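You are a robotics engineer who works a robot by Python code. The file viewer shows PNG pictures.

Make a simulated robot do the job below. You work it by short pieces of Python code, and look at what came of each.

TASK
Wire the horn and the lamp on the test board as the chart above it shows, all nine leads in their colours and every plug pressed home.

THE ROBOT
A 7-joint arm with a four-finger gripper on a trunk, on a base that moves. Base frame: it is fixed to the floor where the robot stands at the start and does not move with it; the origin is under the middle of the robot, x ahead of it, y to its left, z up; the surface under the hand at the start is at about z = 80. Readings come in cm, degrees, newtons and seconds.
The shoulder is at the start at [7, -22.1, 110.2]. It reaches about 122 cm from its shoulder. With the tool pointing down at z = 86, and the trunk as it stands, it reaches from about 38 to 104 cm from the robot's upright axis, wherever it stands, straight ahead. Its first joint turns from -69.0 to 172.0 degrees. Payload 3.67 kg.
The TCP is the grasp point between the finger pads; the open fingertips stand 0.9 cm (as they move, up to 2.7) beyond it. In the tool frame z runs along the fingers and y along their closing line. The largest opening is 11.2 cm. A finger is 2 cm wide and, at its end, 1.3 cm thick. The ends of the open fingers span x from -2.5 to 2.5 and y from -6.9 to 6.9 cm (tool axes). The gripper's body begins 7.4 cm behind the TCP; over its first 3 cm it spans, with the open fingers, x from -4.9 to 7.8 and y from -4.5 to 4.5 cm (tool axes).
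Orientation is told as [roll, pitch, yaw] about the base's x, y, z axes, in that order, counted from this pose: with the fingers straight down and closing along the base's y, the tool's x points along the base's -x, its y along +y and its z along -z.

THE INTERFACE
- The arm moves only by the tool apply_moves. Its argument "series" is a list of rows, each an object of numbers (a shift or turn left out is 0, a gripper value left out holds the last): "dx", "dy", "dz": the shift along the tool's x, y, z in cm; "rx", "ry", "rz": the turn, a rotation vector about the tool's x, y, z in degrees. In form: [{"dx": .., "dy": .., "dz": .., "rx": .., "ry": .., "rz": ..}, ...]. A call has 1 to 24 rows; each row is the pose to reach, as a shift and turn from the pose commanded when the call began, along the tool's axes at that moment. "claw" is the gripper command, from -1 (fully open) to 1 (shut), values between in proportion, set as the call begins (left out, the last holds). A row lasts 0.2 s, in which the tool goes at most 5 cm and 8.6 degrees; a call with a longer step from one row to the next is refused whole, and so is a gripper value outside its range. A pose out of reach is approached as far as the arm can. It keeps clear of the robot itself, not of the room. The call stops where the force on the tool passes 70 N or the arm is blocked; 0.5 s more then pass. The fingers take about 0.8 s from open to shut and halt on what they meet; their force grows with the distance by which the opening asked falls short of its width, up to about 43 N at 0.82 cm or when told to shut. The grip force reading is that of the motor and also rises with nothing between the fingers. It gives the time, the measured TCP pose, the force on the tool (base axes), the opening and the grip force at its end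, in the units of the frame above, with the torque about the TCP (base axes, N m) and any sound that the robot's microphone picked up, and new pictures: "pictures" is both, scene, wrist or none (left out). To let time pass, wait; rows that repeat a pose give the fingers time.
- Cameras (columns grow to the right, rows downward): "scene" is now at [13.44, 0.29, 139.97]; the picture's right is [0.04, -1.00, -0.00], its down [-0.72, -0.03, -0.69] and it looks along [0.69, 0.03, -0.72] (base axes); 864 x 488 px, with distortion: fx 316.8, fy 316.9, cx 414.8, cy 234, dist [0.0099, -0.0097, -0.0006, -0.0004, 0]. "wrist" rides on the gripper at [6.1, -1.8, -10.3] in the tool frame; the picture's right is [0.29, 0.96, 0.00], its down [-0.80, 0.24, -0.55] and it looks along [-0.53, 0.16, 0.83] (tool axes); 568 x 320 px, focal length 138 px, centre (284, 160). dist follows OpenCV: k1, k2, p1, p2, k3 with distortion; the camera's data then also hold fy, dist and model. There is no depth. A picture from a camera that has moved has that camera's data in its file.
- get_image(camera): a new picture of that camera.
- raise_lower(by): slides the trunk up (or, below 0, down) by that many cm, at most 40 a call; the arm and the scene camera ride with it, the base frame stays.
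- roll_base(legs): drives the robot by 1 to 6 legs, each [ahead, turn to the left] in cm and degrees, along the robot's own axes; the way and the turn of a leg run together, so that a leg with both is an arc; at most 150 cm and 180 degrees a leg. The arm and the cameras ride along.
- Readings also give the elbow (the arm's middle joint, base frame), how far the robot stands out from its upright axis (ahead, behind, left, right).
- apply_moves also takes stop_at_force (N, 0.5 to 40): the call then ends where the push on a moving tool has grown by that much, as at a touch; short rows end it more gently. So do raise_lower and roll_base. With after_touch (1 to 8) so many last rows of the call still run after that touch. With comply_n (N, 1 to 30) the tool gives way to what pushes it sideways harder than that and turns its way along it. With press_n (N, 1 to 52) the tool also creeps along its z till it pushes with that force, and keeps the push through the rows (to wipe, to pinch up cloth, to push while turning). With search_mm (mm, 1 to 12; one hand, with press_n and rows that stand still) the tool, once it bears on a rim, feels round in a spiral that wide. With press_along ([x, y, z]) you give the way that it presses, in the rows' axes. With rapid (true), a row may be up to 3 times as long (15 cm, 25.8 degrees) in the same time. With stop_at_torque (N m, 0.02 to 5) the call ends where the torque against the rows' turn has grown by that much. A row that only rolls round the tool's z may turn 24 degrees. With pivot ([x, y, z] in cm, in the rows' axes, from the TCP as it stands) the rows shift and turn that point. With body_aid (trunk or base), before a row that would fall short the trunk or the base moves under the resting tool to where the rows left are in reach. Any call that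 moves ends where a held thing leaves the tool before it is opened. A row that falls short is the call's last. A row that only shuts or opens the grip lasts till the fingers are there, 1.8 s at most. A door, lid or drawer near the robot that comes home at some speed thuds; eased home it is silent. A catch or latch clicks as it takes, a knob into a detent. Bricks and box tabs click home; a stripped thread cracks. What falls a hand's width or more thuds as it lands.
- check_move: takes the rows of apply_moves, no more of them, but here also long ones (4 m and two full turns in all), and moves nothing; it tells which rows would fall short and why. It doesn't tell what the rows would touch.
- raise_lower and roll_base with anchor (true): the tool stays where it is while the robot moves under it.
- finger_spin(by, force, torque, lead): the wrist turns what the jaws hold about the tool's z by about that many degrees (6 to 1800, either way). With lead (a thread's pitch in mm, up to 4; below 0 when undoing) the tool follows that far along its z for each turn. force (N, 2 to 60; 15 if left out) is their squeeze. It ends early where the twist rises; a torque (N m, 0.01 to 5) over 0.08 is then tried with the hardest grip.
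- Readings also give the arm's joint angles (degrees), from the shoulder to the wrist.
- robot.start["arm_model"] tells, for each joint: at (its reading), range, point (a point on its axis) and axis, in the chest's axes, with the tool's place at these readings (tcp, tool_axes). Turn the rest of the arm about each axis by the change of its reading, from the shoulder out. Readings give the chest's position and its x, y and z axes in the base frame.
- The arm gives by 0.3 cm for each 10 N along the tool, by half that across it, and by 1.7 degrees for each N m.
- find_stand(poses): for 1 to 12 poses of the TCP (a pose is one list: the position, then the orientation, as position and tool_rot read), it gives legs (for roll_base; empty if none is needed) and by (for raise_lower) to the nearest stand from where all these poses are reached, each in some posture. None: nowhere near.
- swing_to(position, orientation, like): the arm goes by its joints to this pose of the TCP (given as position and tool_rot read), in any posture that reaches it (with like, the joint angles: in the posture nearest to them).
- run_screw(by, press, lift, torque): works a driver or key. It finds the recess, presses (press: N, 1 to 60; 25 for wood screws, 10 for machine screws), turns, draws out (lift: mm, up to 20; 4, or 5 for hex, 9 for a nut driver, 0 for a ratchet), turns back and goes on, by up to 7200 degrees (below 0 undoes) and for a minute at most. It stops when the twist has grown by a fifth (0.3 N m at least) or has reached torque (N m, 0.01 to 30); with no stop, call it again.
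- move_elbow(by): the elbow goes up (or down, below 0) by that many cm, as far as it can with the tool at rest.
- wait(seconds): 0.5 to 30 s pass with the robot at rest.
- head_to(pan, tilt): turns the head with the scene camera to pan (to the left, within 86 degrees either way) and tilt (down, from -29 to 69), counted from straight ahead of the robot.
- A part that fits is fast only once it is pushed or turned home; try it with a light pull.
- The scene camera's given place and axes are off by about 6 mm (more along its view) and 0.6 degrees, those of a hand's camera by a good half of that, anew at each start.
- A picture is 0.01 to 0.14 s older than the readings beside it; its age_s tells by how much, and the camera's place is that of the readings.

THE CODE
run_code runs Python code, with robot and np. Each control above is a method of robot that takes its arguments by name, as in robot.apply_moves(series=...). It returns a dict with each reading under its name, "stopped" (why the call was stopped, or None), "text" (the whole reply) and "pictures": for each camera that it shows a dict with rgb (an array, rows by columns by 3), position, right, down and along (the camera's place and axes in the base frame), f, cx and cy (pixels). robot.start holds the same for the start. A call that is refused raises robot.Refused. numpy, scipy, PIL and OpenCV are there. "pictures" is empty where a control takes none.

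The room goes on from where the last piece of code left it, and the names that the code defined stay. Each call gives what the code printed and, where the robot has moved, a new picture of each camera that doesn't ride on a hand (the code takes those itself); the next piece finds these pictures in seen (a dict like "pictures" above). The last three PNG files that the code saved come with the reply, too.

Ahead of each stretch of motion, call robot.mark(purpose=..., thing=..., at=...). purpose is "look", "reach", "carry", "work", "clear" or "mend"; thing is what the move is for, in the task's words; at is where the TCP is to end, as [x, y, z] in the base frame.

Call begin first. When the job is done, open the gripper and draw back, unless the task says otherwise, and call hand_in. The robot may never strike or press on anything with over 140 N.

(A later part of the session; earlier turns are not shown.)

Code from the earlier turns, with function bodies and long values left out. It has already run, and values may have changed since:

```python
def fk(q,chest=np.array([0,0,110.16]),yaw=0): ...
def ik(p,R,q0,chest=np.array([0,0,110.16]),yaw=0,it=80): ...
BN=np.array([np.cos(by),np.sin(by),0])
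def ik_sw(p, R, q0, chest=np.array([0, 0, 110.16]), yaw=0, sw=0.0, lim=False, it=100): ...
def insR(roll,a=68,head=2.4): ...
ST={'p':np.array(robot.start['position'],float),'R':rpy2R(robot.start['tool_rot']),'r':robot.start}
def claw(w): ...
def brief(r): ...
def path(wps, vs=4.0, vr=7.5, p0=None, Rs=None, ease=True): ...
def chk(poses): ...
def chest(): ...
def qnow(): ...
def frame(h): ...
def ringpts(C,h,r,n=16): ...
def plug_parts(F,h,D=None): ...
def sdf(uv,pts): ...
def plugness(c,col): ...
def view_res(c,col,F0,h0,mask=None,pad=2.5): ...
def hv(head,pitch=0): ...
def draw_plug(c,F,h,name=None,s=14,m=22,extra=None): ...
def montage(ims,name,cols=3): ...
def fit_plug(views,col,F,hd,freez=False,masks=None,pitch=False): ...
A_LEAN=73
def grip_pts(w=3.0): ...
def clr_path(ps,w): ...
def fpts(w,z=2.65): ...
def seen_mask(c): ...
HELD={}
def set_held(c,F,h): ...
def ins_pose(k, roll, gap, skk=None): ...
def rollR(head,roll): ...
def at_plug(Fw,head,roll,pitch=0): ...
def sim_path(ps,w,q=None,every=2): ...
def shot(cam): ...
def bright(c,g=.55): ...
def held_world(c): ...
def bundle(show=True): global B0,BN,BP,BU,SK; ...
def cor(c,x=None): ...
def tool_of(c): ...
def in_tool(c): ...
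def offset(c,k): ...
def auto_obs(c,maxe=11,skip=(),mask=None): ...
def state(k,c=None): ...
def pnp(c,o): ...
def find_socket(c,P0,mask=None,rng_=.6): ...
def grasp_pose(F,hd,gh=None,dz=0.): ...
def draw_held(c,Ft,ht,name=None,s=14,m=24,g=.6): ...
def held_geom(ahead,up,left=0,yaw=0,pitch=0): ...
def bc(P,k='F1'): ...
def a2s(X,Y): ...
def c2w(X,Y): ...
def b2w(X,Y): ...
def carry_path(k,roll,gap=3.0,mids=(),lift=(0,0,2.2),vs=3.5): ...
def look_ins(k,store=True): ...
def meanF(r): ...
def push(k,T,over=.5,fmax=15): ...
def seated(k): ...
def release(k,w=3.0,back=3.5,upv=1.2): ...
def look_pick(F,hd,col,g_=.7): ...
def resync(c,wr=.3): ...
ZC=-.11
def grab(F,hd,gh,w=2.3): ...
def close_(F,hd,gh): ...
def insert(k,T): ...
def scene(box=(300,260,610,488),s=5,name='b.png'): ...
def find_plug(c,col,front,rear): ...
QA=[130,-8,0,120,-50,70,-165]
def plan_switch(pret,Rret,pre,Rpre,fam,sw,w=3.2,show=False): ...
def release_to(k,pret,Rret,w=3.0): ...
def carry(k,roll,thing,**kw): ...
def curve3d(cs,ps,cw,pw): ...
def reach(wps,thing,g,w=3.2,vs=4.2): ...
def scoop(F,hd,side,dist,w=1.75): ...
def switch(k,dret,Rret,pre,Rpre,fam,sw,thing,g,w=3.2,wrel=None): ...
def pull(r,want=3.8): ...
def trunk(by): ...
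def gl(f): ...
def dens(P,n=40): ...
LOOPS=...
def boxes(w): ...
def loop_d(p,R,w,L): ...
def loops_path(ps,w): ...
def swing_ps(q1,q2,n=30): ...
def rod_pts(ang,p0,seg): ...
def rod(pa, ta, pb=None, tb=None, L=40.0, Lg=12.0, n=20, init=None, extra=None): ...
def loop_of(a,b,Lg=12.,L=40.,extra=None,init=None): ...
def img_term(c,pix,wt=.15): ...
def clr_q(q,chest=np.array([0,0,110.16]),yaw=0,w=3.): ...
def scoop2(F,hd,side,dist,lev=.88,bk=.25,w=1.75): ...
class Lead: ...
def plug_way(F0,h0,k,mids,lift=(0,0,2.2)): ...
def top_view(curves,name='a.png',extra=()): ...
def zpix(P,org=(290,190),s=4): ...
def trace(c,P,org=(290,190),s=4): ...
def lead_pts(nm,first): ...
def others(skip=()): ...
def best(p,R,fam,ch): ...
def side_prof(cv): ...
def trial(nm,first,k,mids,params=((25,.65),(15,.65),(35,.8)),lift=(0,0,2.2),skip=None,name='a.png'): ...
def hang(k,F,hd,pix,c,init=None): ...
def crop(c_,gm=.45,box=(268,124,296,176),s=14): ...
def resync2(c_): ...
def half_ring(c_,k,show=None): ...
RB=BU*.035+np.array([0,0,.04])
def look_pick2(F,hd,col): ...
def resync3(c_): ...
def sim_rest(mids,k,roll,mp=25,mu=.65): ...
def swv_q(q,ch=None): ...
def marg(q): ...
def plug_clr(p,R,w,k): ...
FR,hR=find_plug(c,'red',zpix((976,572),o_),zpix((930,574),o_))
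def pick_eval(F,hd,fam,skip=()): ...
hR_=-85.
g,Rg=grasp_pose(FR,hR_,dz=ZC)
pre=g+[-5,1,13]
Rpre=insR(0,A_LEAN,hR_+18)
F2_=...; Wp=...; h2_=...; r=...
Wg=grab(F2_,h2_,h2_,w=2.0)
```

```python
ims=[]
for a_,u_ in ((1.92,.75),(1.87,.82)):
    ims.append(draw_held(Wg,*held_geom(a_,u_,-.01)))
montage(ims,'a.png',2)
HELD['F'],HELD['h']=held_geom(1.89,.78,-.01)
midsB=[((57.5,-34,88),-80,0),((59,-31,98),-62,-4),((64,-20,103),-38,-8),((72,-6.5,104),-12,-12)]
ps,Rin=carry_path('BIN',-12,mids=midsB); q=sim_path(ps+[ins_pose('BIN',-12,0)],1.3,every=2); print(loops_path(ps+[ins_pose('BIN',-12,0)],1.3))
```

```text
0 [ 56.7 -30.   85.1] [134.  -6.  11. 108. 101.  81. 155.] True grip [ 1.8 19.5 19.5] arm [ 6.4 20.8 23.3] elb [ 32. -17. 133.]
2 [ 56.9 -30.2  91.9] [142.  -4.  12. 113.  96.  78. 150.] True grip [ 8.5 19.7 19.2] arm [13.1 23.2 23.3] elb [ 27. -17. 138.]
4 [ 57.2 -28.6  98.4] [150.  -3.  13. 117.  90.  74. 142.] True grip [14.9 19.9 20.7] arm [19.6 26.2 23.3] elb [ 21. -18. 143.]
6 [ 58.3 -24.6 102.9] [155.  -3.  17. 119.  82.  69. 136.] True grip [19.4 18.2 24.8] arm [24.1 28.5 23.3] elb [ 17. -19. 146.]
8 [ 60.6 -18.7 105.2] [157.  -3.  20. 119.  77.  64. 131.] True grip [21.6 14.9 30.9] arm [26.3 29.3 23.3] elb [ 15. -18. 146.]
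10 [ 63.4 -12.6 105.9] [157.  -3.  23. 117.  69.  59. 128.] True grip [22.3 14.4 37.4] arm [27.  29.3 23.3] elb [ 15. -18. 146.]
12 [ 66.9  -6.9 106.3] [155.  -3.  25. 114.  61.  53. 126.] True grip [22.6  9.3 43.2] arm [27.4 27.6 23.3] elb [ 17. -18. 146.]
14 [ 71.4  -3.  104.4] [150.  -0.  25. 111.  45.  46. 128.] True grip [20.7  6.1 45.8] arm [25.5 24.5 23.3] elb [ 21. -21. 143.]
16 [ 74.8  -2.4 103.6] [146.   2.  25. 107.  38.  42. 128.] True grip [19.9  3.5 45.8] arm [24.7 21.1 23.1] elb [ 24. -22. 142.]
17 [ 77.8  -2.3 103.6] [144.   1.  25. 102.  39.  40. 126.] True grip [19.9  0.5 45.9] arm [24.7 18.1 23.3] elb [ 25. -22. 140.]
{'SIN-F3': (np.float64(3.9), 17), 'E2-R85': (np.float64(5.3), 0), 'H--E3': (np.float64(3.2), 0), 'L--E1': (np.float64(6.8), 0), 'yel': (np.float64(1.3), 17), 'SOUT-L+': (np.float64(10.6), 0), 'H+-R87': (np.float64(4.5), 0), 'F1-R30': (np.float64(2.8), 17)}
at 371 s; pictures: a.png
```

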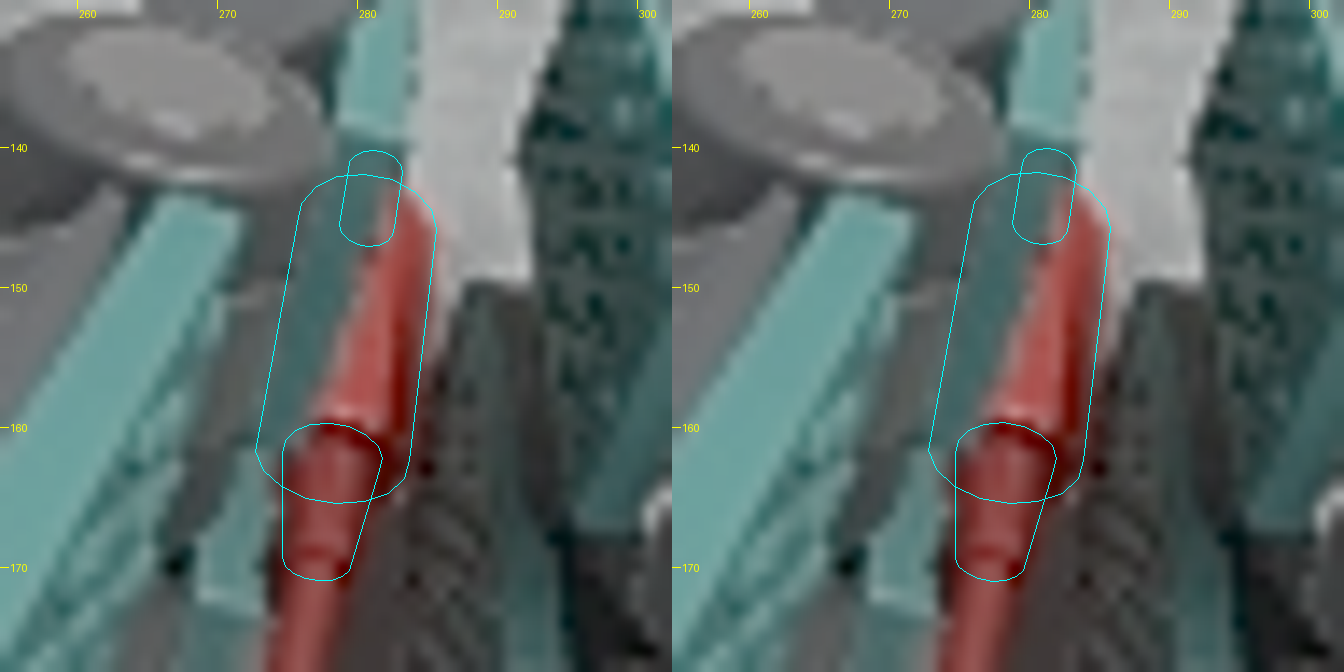

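```python
HELD['F'],HELD['h']=held_geom(1.92,.74,-.01)
Wc,T=carry('BIN',-12,'last red lead, right plug to BUTTON IN',mids=midsB)
if Wc is not None and not ST['r']['stopped']:
    d_=half_ring(Wc,'BIN')-RB; print('T',T.round(2),'d_',d_.round(2)); c=scene(box=(300,170,620,410),s=4)
```

```text
17 rows; clear [ 5.1  3.6 19.2] elbow y -23 -17 j7 125 152 end [147.   2.  25. 107.  38.  42. 128.]
18 rows: every row is in reach
t 375.2 pos [74.7, -2.48, 103.55] rot [35.8, 69.4, -143.6] F [-0.2, 0.4, -1.0] T [0.0, 0.0, -0.05] w 1.27 gf 42.9 
  q [146.3, 2.2, 25.4, 106.9, 38.4, 42.8, 127.6] elbow [23.66, -22.52, 141.59] chest [-15.08, -0.05, 100.07] stopped: None
  > joints allow a turn about the tool's z of: [150.0, -50.0]
  > stops so far: 1
  err [-0.05 -0.1  -0.07] [ 0.12 -0.04 -0.03]
F2 [-0.22  0.11] 8.2 0.9  | 
pnp [-0.11  0.02 -0.06] [ 0.01 -0.17 -0.09] rms px 0.02
BIN tip: gap 2.33  left -0.07  up -0.15  axis: left -0.1 up -0.1 deg
BIN ring offset left,up [0.09 0.05] rms 9.3
T [-2.33 -0.17 -0.15] d_ [-0.    0.05  0.01]
at 375 s; pictures: scene, a.png, b.png
```

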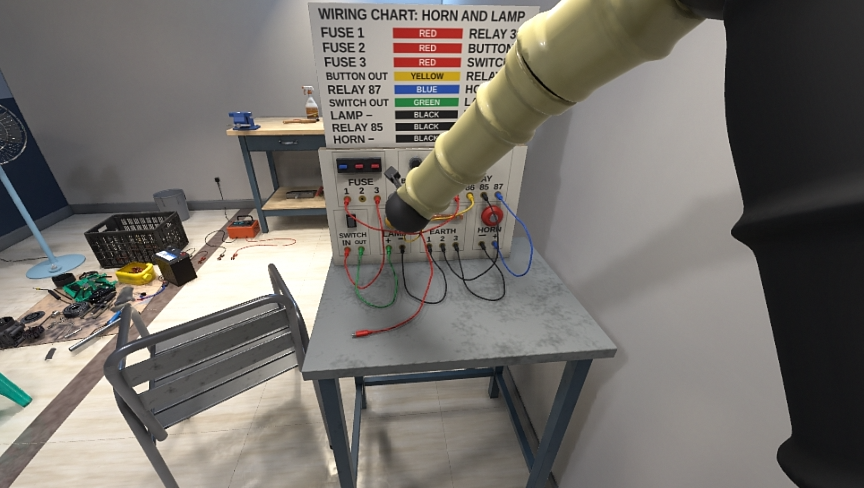

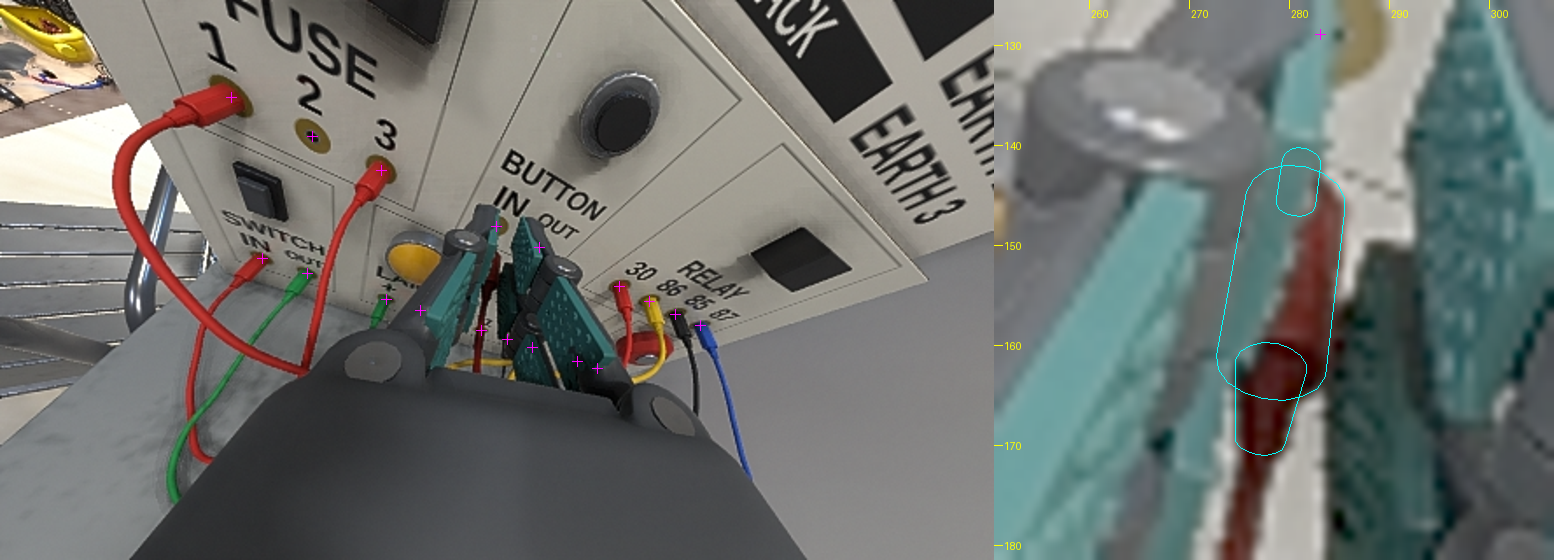

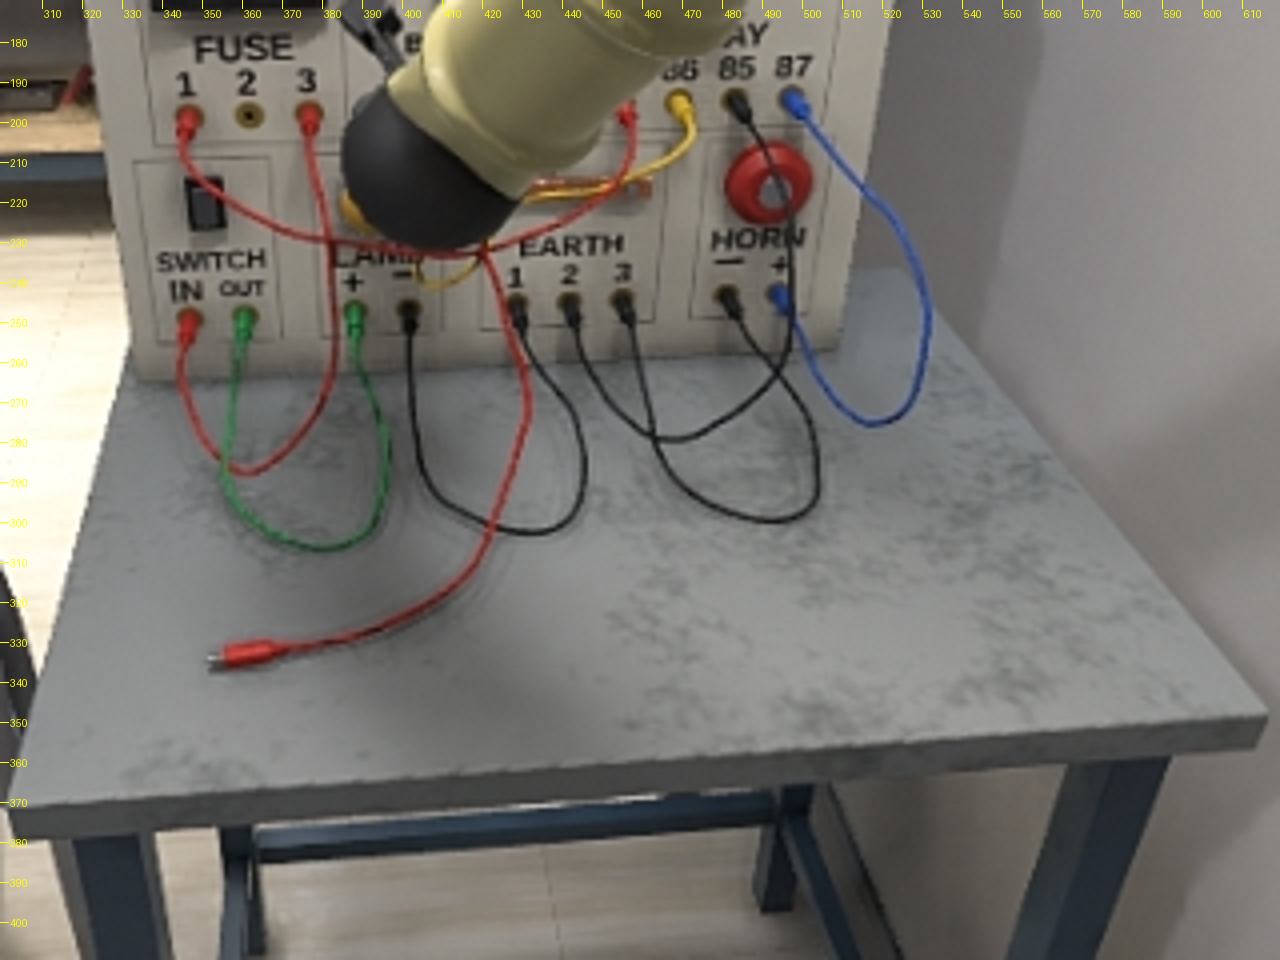

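```python
ok=insert('BIN',T-.7*d_); brief(ST['r']); c=scene(box=(320,260,460,365),s=9)
```

```text
t 378.2 pos [77.91, -2.21, 103.83] rot [35.6, 68.9, -143.7] F [-10.0, -0.3, -1.5] T [-0.01, 0.27, -0.04] w 1.27 gf 42.7 
  q [144.3, 1.4, 24.7, 102.1, 39.4, 39.6, 125.6] elbow [25.23, -22.11, 140.19] chest [-15.21, -0.05, 100.07] stopped: None
  > joints allow a turn about the tool's z of: [150.0, -50.0]
  > heard: snap
  > stops so far: 1
  err [-0.37 -0.09  0.05] [-0.11  0.41  0.05]
pull N 3.1 [] None
F2 [-0.09  0.04] 8.0 0.9  | 
pnp [-0.04  0.01 -0.03] [ 0.01 -0.07 -0.02] rms px 0.01
BIN tip: gap -0.68  left -0.01  up 0.11  axis: left 0.2 up 0.2 deg
socket from finger corner: ahead,left,up [1.94 0.02 0.64]
SEATED
t 379.1 pos [77.88, -2.22, 103.78] rot [36.3, 69.5, -142.8] F [3.5, 0.5, -1.0] T [0.04, -0.09, 0.02] w 1.27 gf 42.7 
  q [144.1, 1.8, 24.9, 102.5, 38.4, 40.6, 126.2] elbow [25.0, -22.22, 140.05] chest [-15.02, -0.06, 100.05] stopped: None
  > mean force: [3.05, 0.71, -0.17]
  > joints allow a turn about the tool's z of: [150.0, -50.0]
  > stops so far: 1
at 379 s; pictures: scene, a.png, b.png
```

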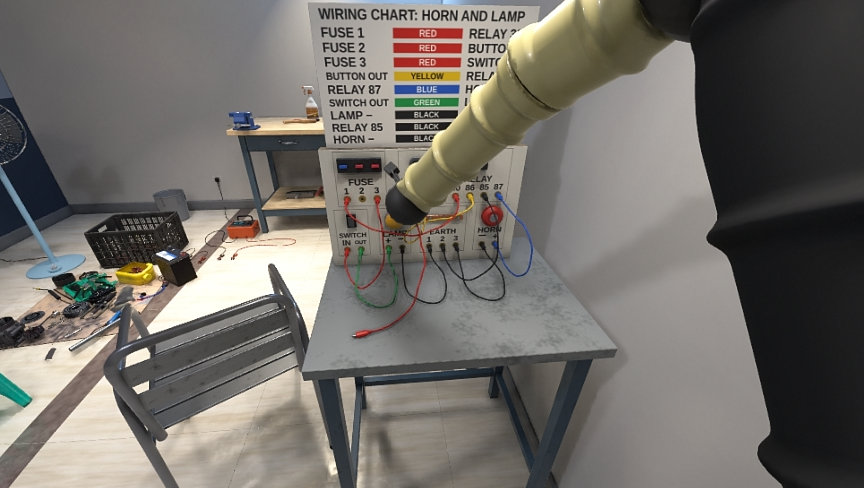

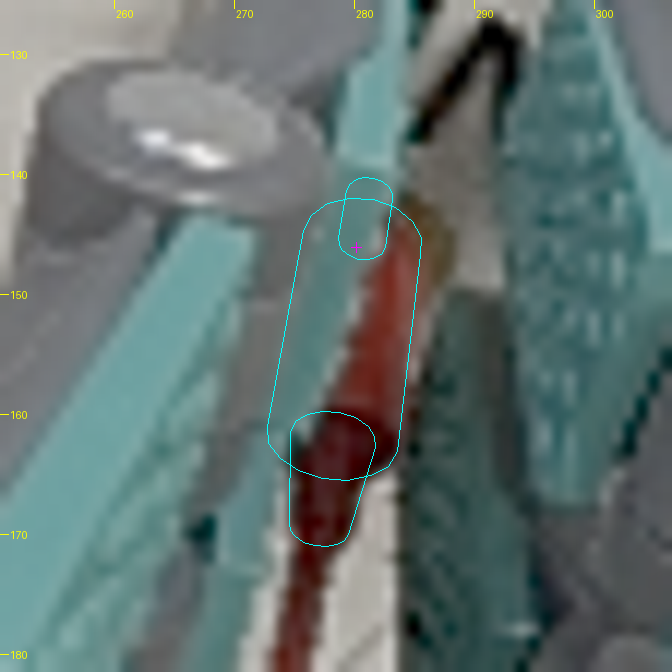

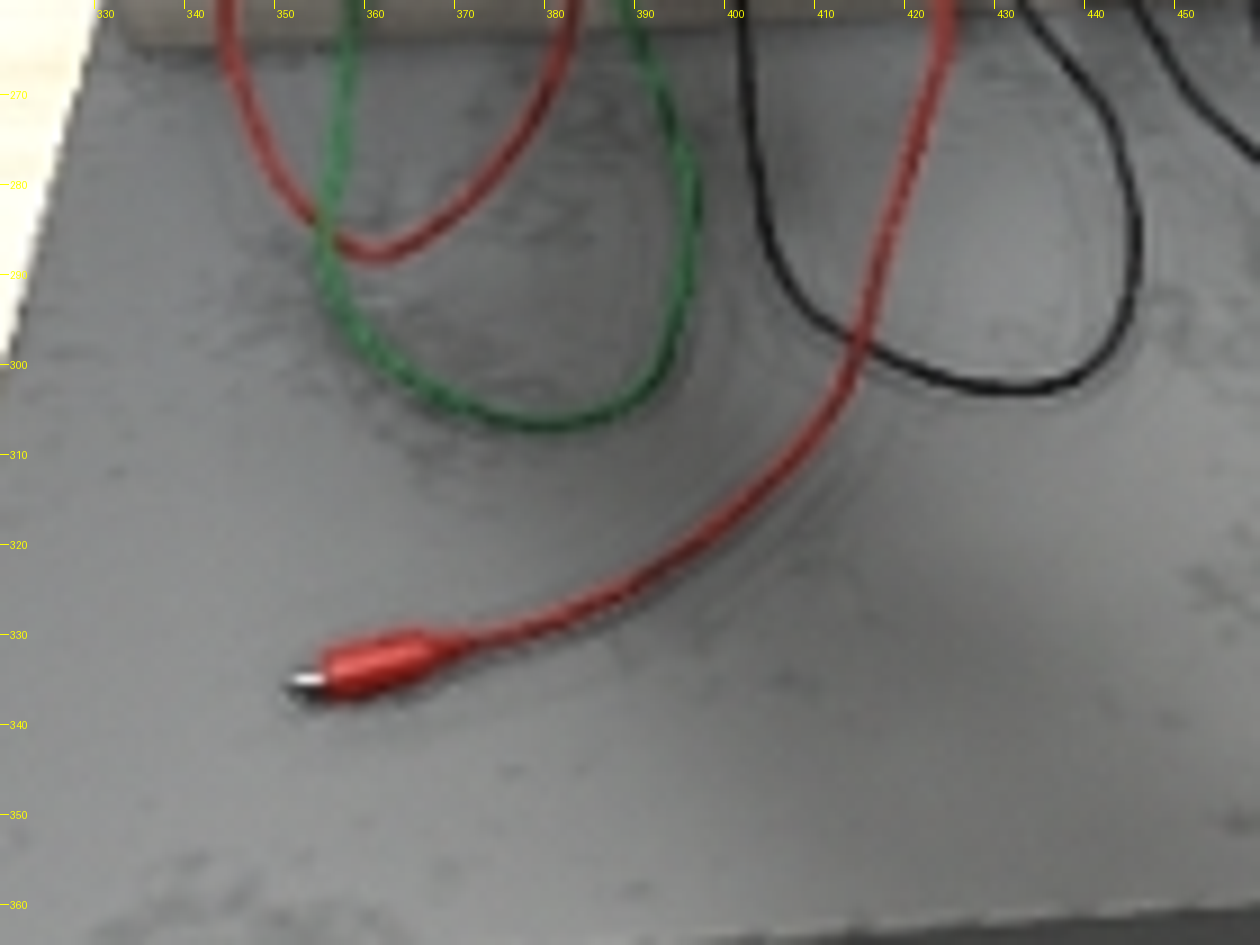

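```python
o3=(320,260)
FL,hL=find_plug(c,'red',zpix((325,678),o3,9),zpix((430,652),o3,9))
g,Rg=grasp_pose(FL,hL,hL,dz=ZC); print(g,best(g,Rg,'A',chest()))
LOOPS['red']=hang('BIN',FL,hL,zpix([(945,20),(905,170),(865,330),(810,440),(720,525),(620,590),(520,632)],o3,9),c); print(LOOPS['red'][::3].round(1).tolist())
Q=(LOOPS['red']-g)@Rg; print(Q[::-2][:12].round(1).tolist())
dret=[-13,0,3.5]; Rret=insR(-12,A_LEAN,4); pret=ST['p']+np.array(dret)
for pre,Rpre,sw in ((g+[-4,-1,11.5],insR(3,A_LEAN,hL-18),3),(g+[-3,0,12],insR(3,A_LEAN,hL-14),5)):
    q2=plan_switch(pret,Rret,pre,Rpre,'A',sw,2.4); q1,_=ik(pret,Rret,qnow(),chest())
    print({k:float(v[0]) for k,v in loops_path(swing_ps(q1,q2),2.5).items()})
    ps=path([(g+[-.7,0,4.5],insR(0,A_LEAN,hL-4)),(g+[0,0,1.7],Rg)],p0=pre,Rs=Rpre); sim_path(ps+[(g,Rg)],2.6,q=q2,every=9); print({k:(float(v[0]),v[1]) for k,v in loops_path(ps+[(g,Rg)],2.4).items()})
```

```text
red [51.98  9.88 80.79] 105.7
[52.99  6.31 83.29] (np.float64(23.821020456452857), np.int64(7))
[[78.1, -2.8, 101.2], [75.1, -3.2, 100.4], [72.8, -4.1, 98.5], [71.1, -5.1, 96.2], [69.5, -5.9, 93.6], [68.0, -6.2, 90.9], [66.4, -5.9, 88.3], [64.6, -5.1, 85.9], [62.6, -4.2, 83.8], [60.2, -3.0, 82.2], [57.9, -1.2, 81.2], [55.8, 1.1, 80.8], [54.1, 3.6, 80.7], [52.9, 6.5, 80.8]]
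[[-2.3, -0.0, 0.9], [-3.0, 0.1, -1.1], [-3.6, 0.6, -3.0], [-4.1, 1.3, -4.8], [-4.4, 2.2, -6.7], [-4.5, 3.2, -8.5], [-4.2, 4.4, -10.1], [-3.6, 5.7, -11.6], [-2.7, 7.0, -13.0], [-1.6, 8.1, -14.3], [-0.4, 9.1, -15.6], [1.0, 10.1, -16.8]]
from [156.   4.  28. 119.  40.  45. 129.] to [ 147.   -1.    7.  119.  -93.   69. -147.] True elbow [ 23. -21. 142.] clear [11.3  9.7 21.1]
  gripper sweeps [ 44.  -10.3  91.5] [ 70.3  11.1 119.4]
{'SIN-F3': 7.0, 'E2-R85': 16.0, 'H--E3': 19.8, 'L--E1': 15.3, 'yel': 8.2, 'SOUT-L+': 14.5, 'H+-R87': 16.0, 'F1-R30': 6.5, 'red': 7.4}
0 [50.1  5.7 93. ] [ 144.   -1.    7.  116.  -96.   70. -148.] True grip [ 9.5 23.7 44.9] arm [14.2 25.4 23.3] elb [ 25. -21. 140.]
4 [53.   6.3 83.3] [ 130.   -3.    6.  103. -107.   77. -152.] True grip [-0.1 19.1 44.9] arm [ 4.6 18.3 23.3] elb [ 34. -19. 131.]
{'SIN-F3': (6.8, 4), 'E2-R85': (1.3, 4), 'H--E3': (6.2, 4), 'L--E1': (2.5, 4), 'yel': (8.5, 3), 'SOUT-L+': (3.6, 4), 'H+-R87': (9.5, 4), 'F1-R30': (8.0, 3), 'red': (0.0, 4)}
from [156.   4.  28. 119.  40.  45. 129.] to [ 146.    0.    9.  116.  -98.   69. -144.] True elbow [ 24. -22. 141.] clear [11.8  9.3 21.1]
  gripper sweeps [45.7 -9.  92. ] [ 70.9  12.3 119.4]
{'SIN-F3': 7.2, 'E2-R85': 14.0, 'H--E3': 19.4, 'L--E1': 15.1, 'yel': 8.2, 'SOUT-L+': 14.3, 'H+-R87': 14.6, 'F1-R30': 6.6, 'red': 7.6}
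0 [50.7  6.3 93.2] [ 143.   -0.    9.  113. -100.   70. -146.] True grip [ 9.8 22.8 45.3] arm [14.5 23.9 23.3] elb [ 26. -22. 139.]
4 [53.   6.3 83.3] [ 130.   -2.    8.  103. -109.   75. -151.] True grip [-0.1 19.1 44.9] arm [ 4.6 18.3 23.3] elb [ 34. -20. 131.]
{'SIN-F3': (6.8, 4), 'E2-R85': (1.3, 4), 'H--E3': (6.2, 4), 'L--E1': (2.5, 4), 'yel': (8.5, 3), 'SOUT-L+': (3.6, 4), 'H+-R87': (9.5, 4), 'F1-R30': (8.0, 3), 'red': (0.0, 4)}
at 379 s; pictures: c.png
```

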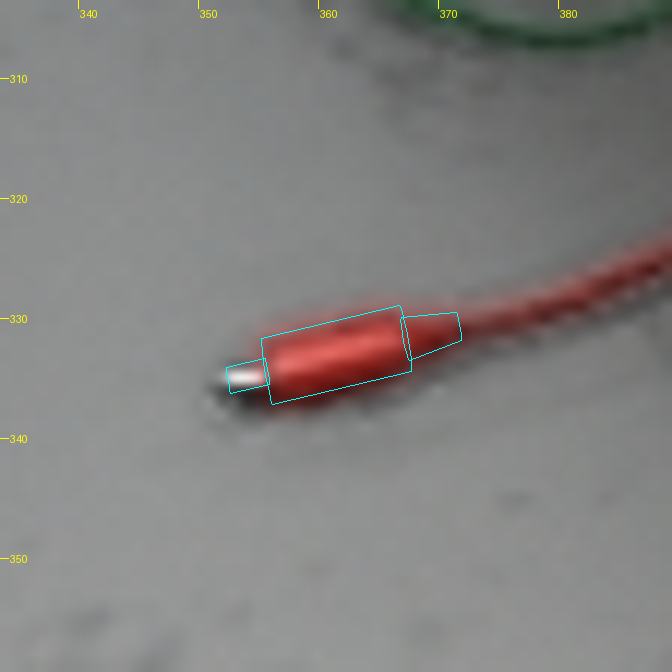

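```python
pre=g+[-3,0,12]; Rpre=insR(3,A_LEAN,hL-14)
r=switch('BIN',dret,Rret,pre,Rpre,'A',5,'last red lead, left plug',g,w=2.4)
if r is not None and not r['stopped']:
    r=reach([(g+[-.7,0,4.5],insR(0,A_LEAN,hL-4)),(g+[0,0,1.7],Rg)],'last red lead, left plug',g,w=2.4)
    if r is not None and not r['stopped']:
        Wp,F2_,h2_=look_pick2(FL,hL,'red'); c=scene(box=(300,170,620,410),s=4)
```

```text
from [156.   4.  28. 119.  40.  45. 129.] to [ 146.    0.    9.  116.  -98.   69. -144.] True elbow [ 24. -22. 141.] clear [11.8  9.3 21.1]
  gripper sweeps [45.7 -9.  92. ] [ 70.9  12.3 119.4]
t 381.0 pos [64.61, -2.31, 107.33] rot [36.2, 69.4, -141.3] F [-1.2, 0.1, 0.5] T [0.0, -0.01, -0.03] w 2.35 gf 0.1 
  q [156.2, 4.6, 28.2, 119.5, 39.6, 45.1, 128.6] elbow [16.09, -24.66, 146.26] chest [-15.03, 0.01, 100.06] stopped: None
  > joints allow a turn about the tool's z of: [150.0, -60.0]
  > stops so far: 1
  err [-0.16 -0.05  0.1 ] [ 0.02 -0.12  0.31]
[ 146.    0.    9.  116.  -98.   69. -144.] [11.8  9.4 20.9]
t 388.7 pos [49.99, 6.26, 95.29] rot [-10.7, 72.7, -98.6] F [0.6, -0.6, 0.1] T [0.01, 0.0, 0.04] w 2.35 gf 0.0 
  q [145.9, 0.2, 8.7, 115.7, -97.8, 68.9, -144.3] elbow [24.34, -21.98, 141.09] chest [-15.01, -0.02, 100.03] stopped: None
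  > stops so far: 1
4 rows; clear [ 1.6 18.3 23.4] elbow y -22 -20 j7 -150 -146 end [ 132.   -1.    8.  103. -109.   75. -150.]
5 rows: every row is in reach
t 390.6 pos [53.12, 6.29, 85.0] rot [-0.3, 73.3, -74.8] F [0.1, -0.1, 0.0] T [-0.04, -0.02, 0.01] w 2.35 gf 0.1 
  q [131.3, -1.2, 8.0, 103.3, -108.9, 75.2, -150.1] elbow [33.56, -21.0, 131.64] chest [-15.02, -0.01, 100.03] stopped: None
  > joints allow a turn about the tool's z of: [280.0, -60.0]
  > stops so far: 1
  err [ 0.13 -0.02  0.01] [ 0.27  0.16 -0.2 ]

plug [51.98  9.89 80.79] 106.6 moved [0.   0.01 0.  ]
tool-cmd [ 0.1   0.02 -0.16] read-cmd [ 0.13 -0.02  0.01]
at 391 s; pictures: scene, a.png, b.png
```

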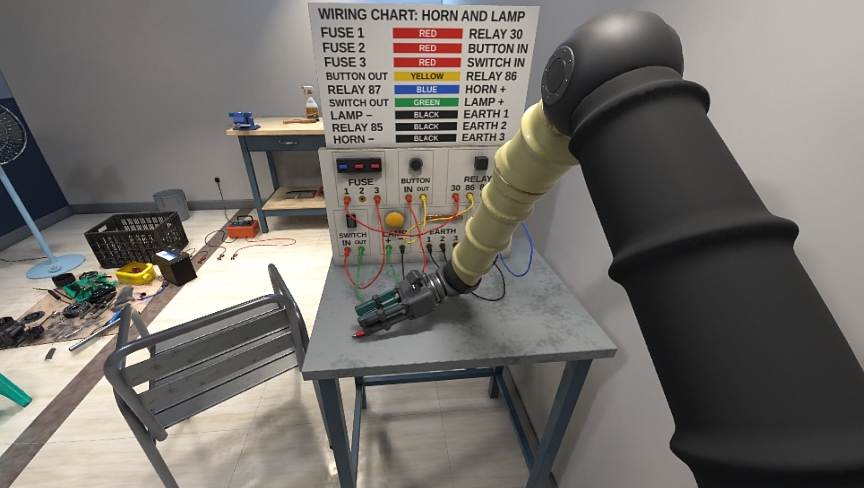

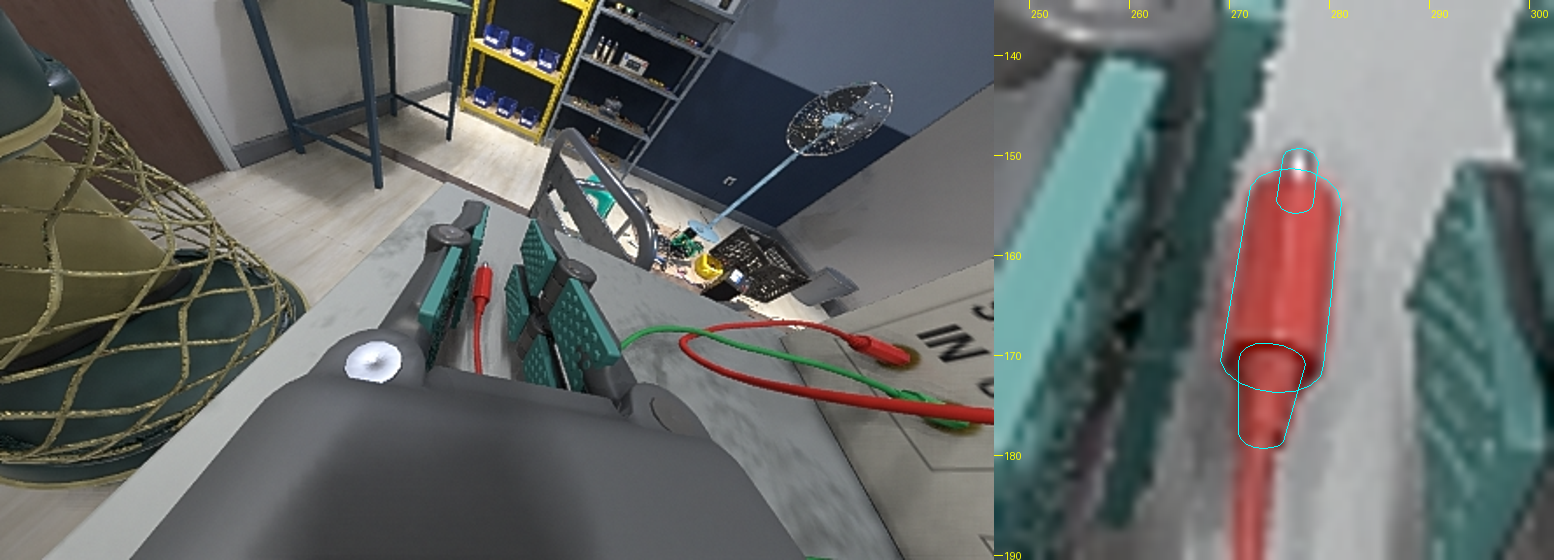

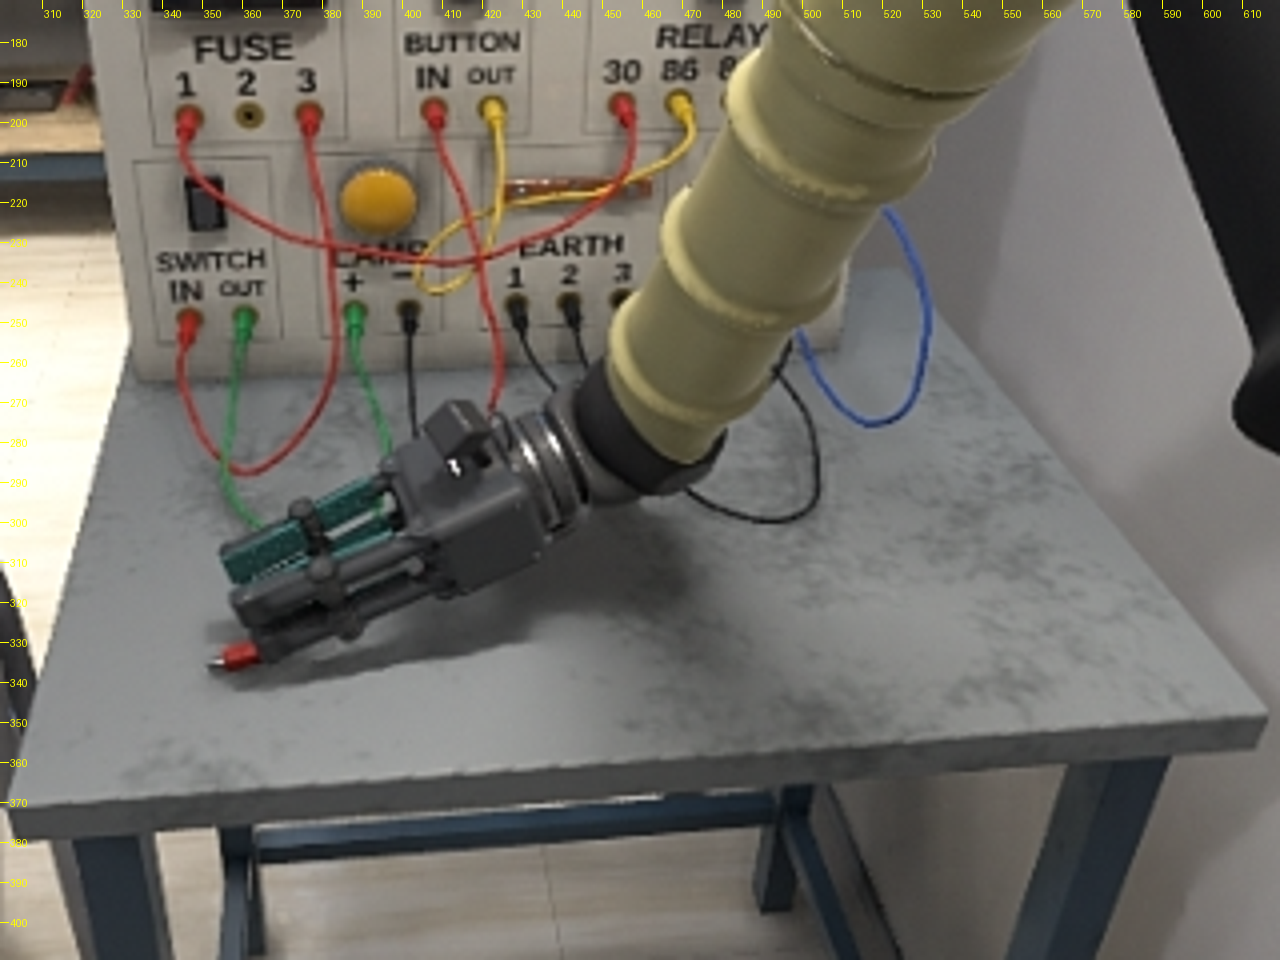

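```python
resync3(Wp); Wg=grab(F2_,h2_,106.3,w=2.0)
```

```text
t 392.6 pos [53.01, 6.38, 83.37] rot [-0.2, 73.3, -74.2] F [0.1, 0.3, 0.1] T [0.02, 0.0, -0.01] w 1.97 gf 0.1 
  q [129.8, -1.3, 7.9, 102.8, -109.2, 75.1, -151.3] elbow [34.04, -20.55, 130.68] chest [-15.05, -0.02, 100.03] stopped: None
  > joints allow a turn about the tool's z of: [300.0, -50.0]
  > stops so far: 1
  err [-0.03  0.05  0.08] [ 0.27  0.14 -0.31]
t 393.2 pos [53.03, 6.36, 83.35] rot [-0.3, 73.2, -73.7] F [0.1, -1.1, 0.9] T [0.0, 0.03, 0.03] w 1.32 gf 43.0 
  q [129.7, -1.3, 7.9, 102.5, -109.6, 75.4, -151.1] elbow [34.31, -20.28, 130.33] chest [-15.04, -0.02, 100.03] stopped: None
  > mean force: [-0.16, 0.13, 0.32]
  > joints allow a turn about the tool's z of: [300.0, -50.0]
  > stops so far: 1
  err [-0.01  0.03  0.06] [0.17 0.14 0.29]

corner [52.44  8.2  80.1 ] tool-cmd [-0.14  0.04 -0.08] ahead 1.75 up 0.69
at 393 s; pictures: scene, a.png
```

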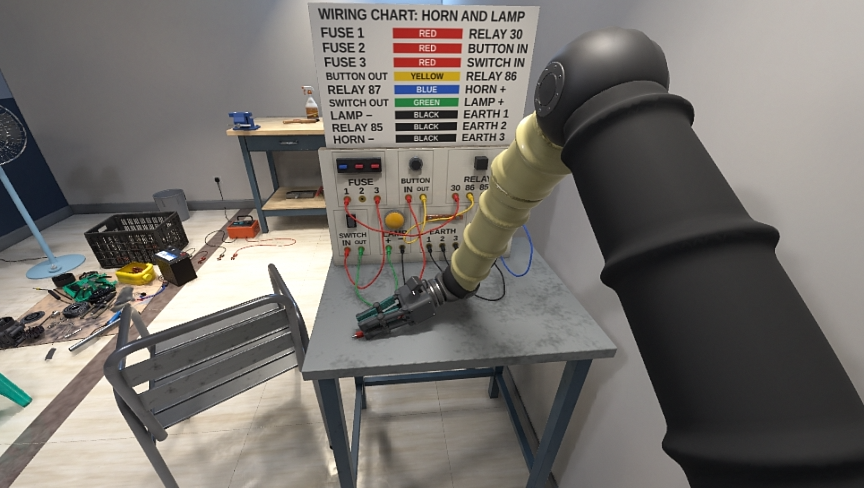

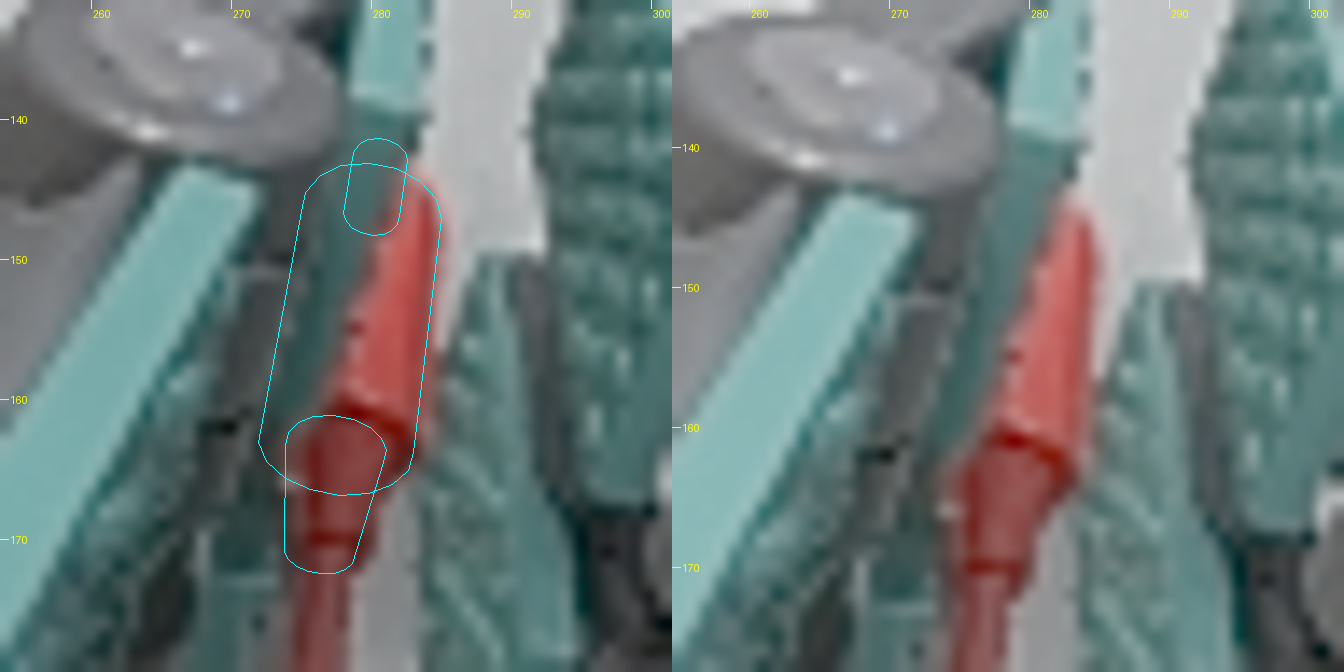

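```python
ims=[]
for a_,u_,l_,y_ in ((1.84,.68,.0,0),(1.84,.68,.03,1)):
    ims.append(draw_held(Wg,*held_geom(a_,u_,l_,y_)))
montage(ims,'a.png',2)
HELD['F'],HELD['h']=held_geom(1.84,.68,.01,.3)
m_=[((52,10,89),96,6),((54,11,98),76,18),((58.5,10.5,101.5),58,26)]
ps1=path([(ST['p']+np.array([0,0,2.2]),ST['R'])]+[at_plug(*m) for m in m_],vs=3.5,vr=7.5); q1=sim_path(ps1,1.3,every=2); chk(ps1); print({k:(float(v[0]),v[1]) for k,v in loops_path(ps1,1.3).items()})
pin_,Rin=ins_pose('F2',31,3.0)
q0=np.array(QA,float); q0[4]=-2
q2,ok=ik_sw(pin_,Rin,q0,chest(),sw=-2); print(q2.round(0),marg(q2))
for t in np.linspace(0,1,9):
    q=q1*(1-t)+q2*t; P,R_,pts,_=fk(q,chest()); F_=P+R_@HELD['F']; h_=R_@HELD['h']; g_,a=clr_q(q,chest(),0,1.3)
    print(F_.round(1),h_.round(2),g_.round(1),pts[3].round(0),[round(loop_d(P,R_,1.3,LOOPS[k]),1) for k in ('SIN-F3','F1-R30')],[round(plug_clr(P,R_,1.3,k),1) for k in ('F1','F3')])
_=sim_path([ins_pose('F2',31,gp) for gp in (3,2,1,0,-.6)],1.3,q=q2,every=1)
```

```text
0 [53.   6.3 85.1] [ 131.   -1.    8.  103. -110.   76. -150.] True grip [ 1.7 18.6 44.9] arm [ 6.4 18.1 23.4] elb [ 33. -20. 132.]
2 [52.7  6.3 91.6] [ 140.   -1.    8.  109. -102.   72. -141.] True grip [ 8.  20.2 45.2] arm [12.8 21.5 23.4] elb [ 28. -21. 137.]
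4 [53.2  6.9 97.5] [ 147.   -0.    9.  113.  -94.   68. -131.] True grip [13.7 21.3 45.7] arm [18.4 23.  23.4] elb [ 24. -21. 142.]
6 [ 54.4   7.2 101.4] [ 152.   -1.   10.  116.  -84.   62. -123.] True grip [17.6 22.4 45.7] arm [22.3 25.  23.4] elb [ 20. -21. 144.]
8 [ 56.9   6.8 103.5] [ 154.   -1.   10.  117.  -74.   56. -118.] True grip [19.6 19.3 45.6] arm [24.2 26.2 23.4] elb [ 18. -20. 145.]
9 [ 57.5   6.7 103.8] [ 155.   -2.   10.  117.  -72.   55. -117.] True grip [19.9 18.6 45.7] arm [24.4 26.3 23.4] elb [ 17. -20. 145.]
10 rows: every row is in reach
{'SIN-F3': (6.7, 0), 'E2-R85': (2.1, 0), 'H--E3': (7.8, 0), 'L--E1': (4.0, 0), 'yel': (8.3, 0), 'SOUT-L+': (4.5, 0), 'H+-R87': (9.8, 0), 'F1-R30': (7.7, 0), 'red': (0.9, 0)}
[ 150.  -14.   19.  104.   20.   33. -160.] (9, np.int64(2))
[ 58.5  10.5 101.5] [0.53 0.85 0.  ] [19.9 18.6 45.7] [ 17. -20. 145.] [np.float64(11.0), np.float64(10.0)] [np.float64(16.8), np.float64(16.4)]
[ 62.8  11.  102.9] [0.64 0.77 0.06] [21.2 14.6 46.6] [ 18. -19. 145.] [np.float64(8.8), np.float64(7.4)] [np.float64(13.7), np.float64(13.1)]
[ 66.7  11.1 103.9] [0.73 0.68 0.1 ] [22.2 11.1 47.3] [ 18. -17. 145.] [np.float64(7.0), np.float64(4.9)] [np.float64(11.3), np.float64(10.5)]
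[ 70.1  10.9 104.6] [0.81 0.57 0.12] [22.5  8.3 48. ] [ 19. -16. 144.] [np.float64(5.5), np.float64(3.8)] [np.float64(9.2), np.float64(8.1)]
[ 72.8  10.5 104.9] [0.88 0.46 0.13] [22.6  6.  48.8] [ 19. -14. 144.] [np.float64(4.3), np.float64(4.0)] [np.float64(7.5), np.float64(6.0)]
[ 75.   10.  104.6] [0.93 0.35 0.13] [22.4  4.5 49.8] [ 19. -13. 143.] [np.float64(3.3), np.float64(4.1)] [np.float64(6.1), np.float64(4.2)]
[ 76.6   9.6 103.9] [0.97 0.24 0.1 ] [22.   3.6 50.8] [ 20. -11. 143.] [np.float64(2.3), np.float64(3.7)] [np.float64(4.7), np.float64(2.8)]
[ 77.6   9.5 102.8] [0.99 0.13 0.06] [20.9  3.2 52.1] [ 20. -10. 142.] [np.float64(1.4), np.float64(2.8)] [np.float64(3.3), np.float64(1.8)]
[ 78.1   9.7 101.2] [ 1.    0.04 -0.  ] [19.5  3.5 53.6] [ 20.  -9. 142.] [np.float64(1.0), np.float64(1.7)] [np.float64(2.0), np.float64(1.0)]
0 [ 74.4   8.3 103.4] [ 150.  -14.   19.  104.   20.   33. -160.] True grip [19.5  3.5 53.6] arm [23.8 20.8 23.4] elb [ 20.  -9. 142.]
1 [ 75.4   8.3 103.4] [ 149.  -14.   18.  103.   20.   33. -160.] True grip [19.5  2.5 53.6] arm [23.8 19.8 23.4] elb [ 21.  -9. 141.]
2 [ 76.4   8.4 103.4] [ 148.  -14.   18.  101.   20.   32. -160.] True grip [19.5  1.5 53.7] arm [23.8 18.8 23.4] elb [ 22.  -9. 141.]
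3 [ 77.4   8.4 103.4] [ 147.  -14.   17.  100.   20.   31. -160.] True grip [19.5  0.5 53.7] arm [23.8 17.8 23.4] elb [ 22.  -9. 140.]
4 [ 78.    8.5 103.4] [ 147.  -14.   17.   99.   20.   31. -161.] True grip [19.5 -0.1 53.7] arm [23.8 17.2 23.4] elb [ 22.  -9. 140.]
at 393 s; pictures: scene, a.png
```

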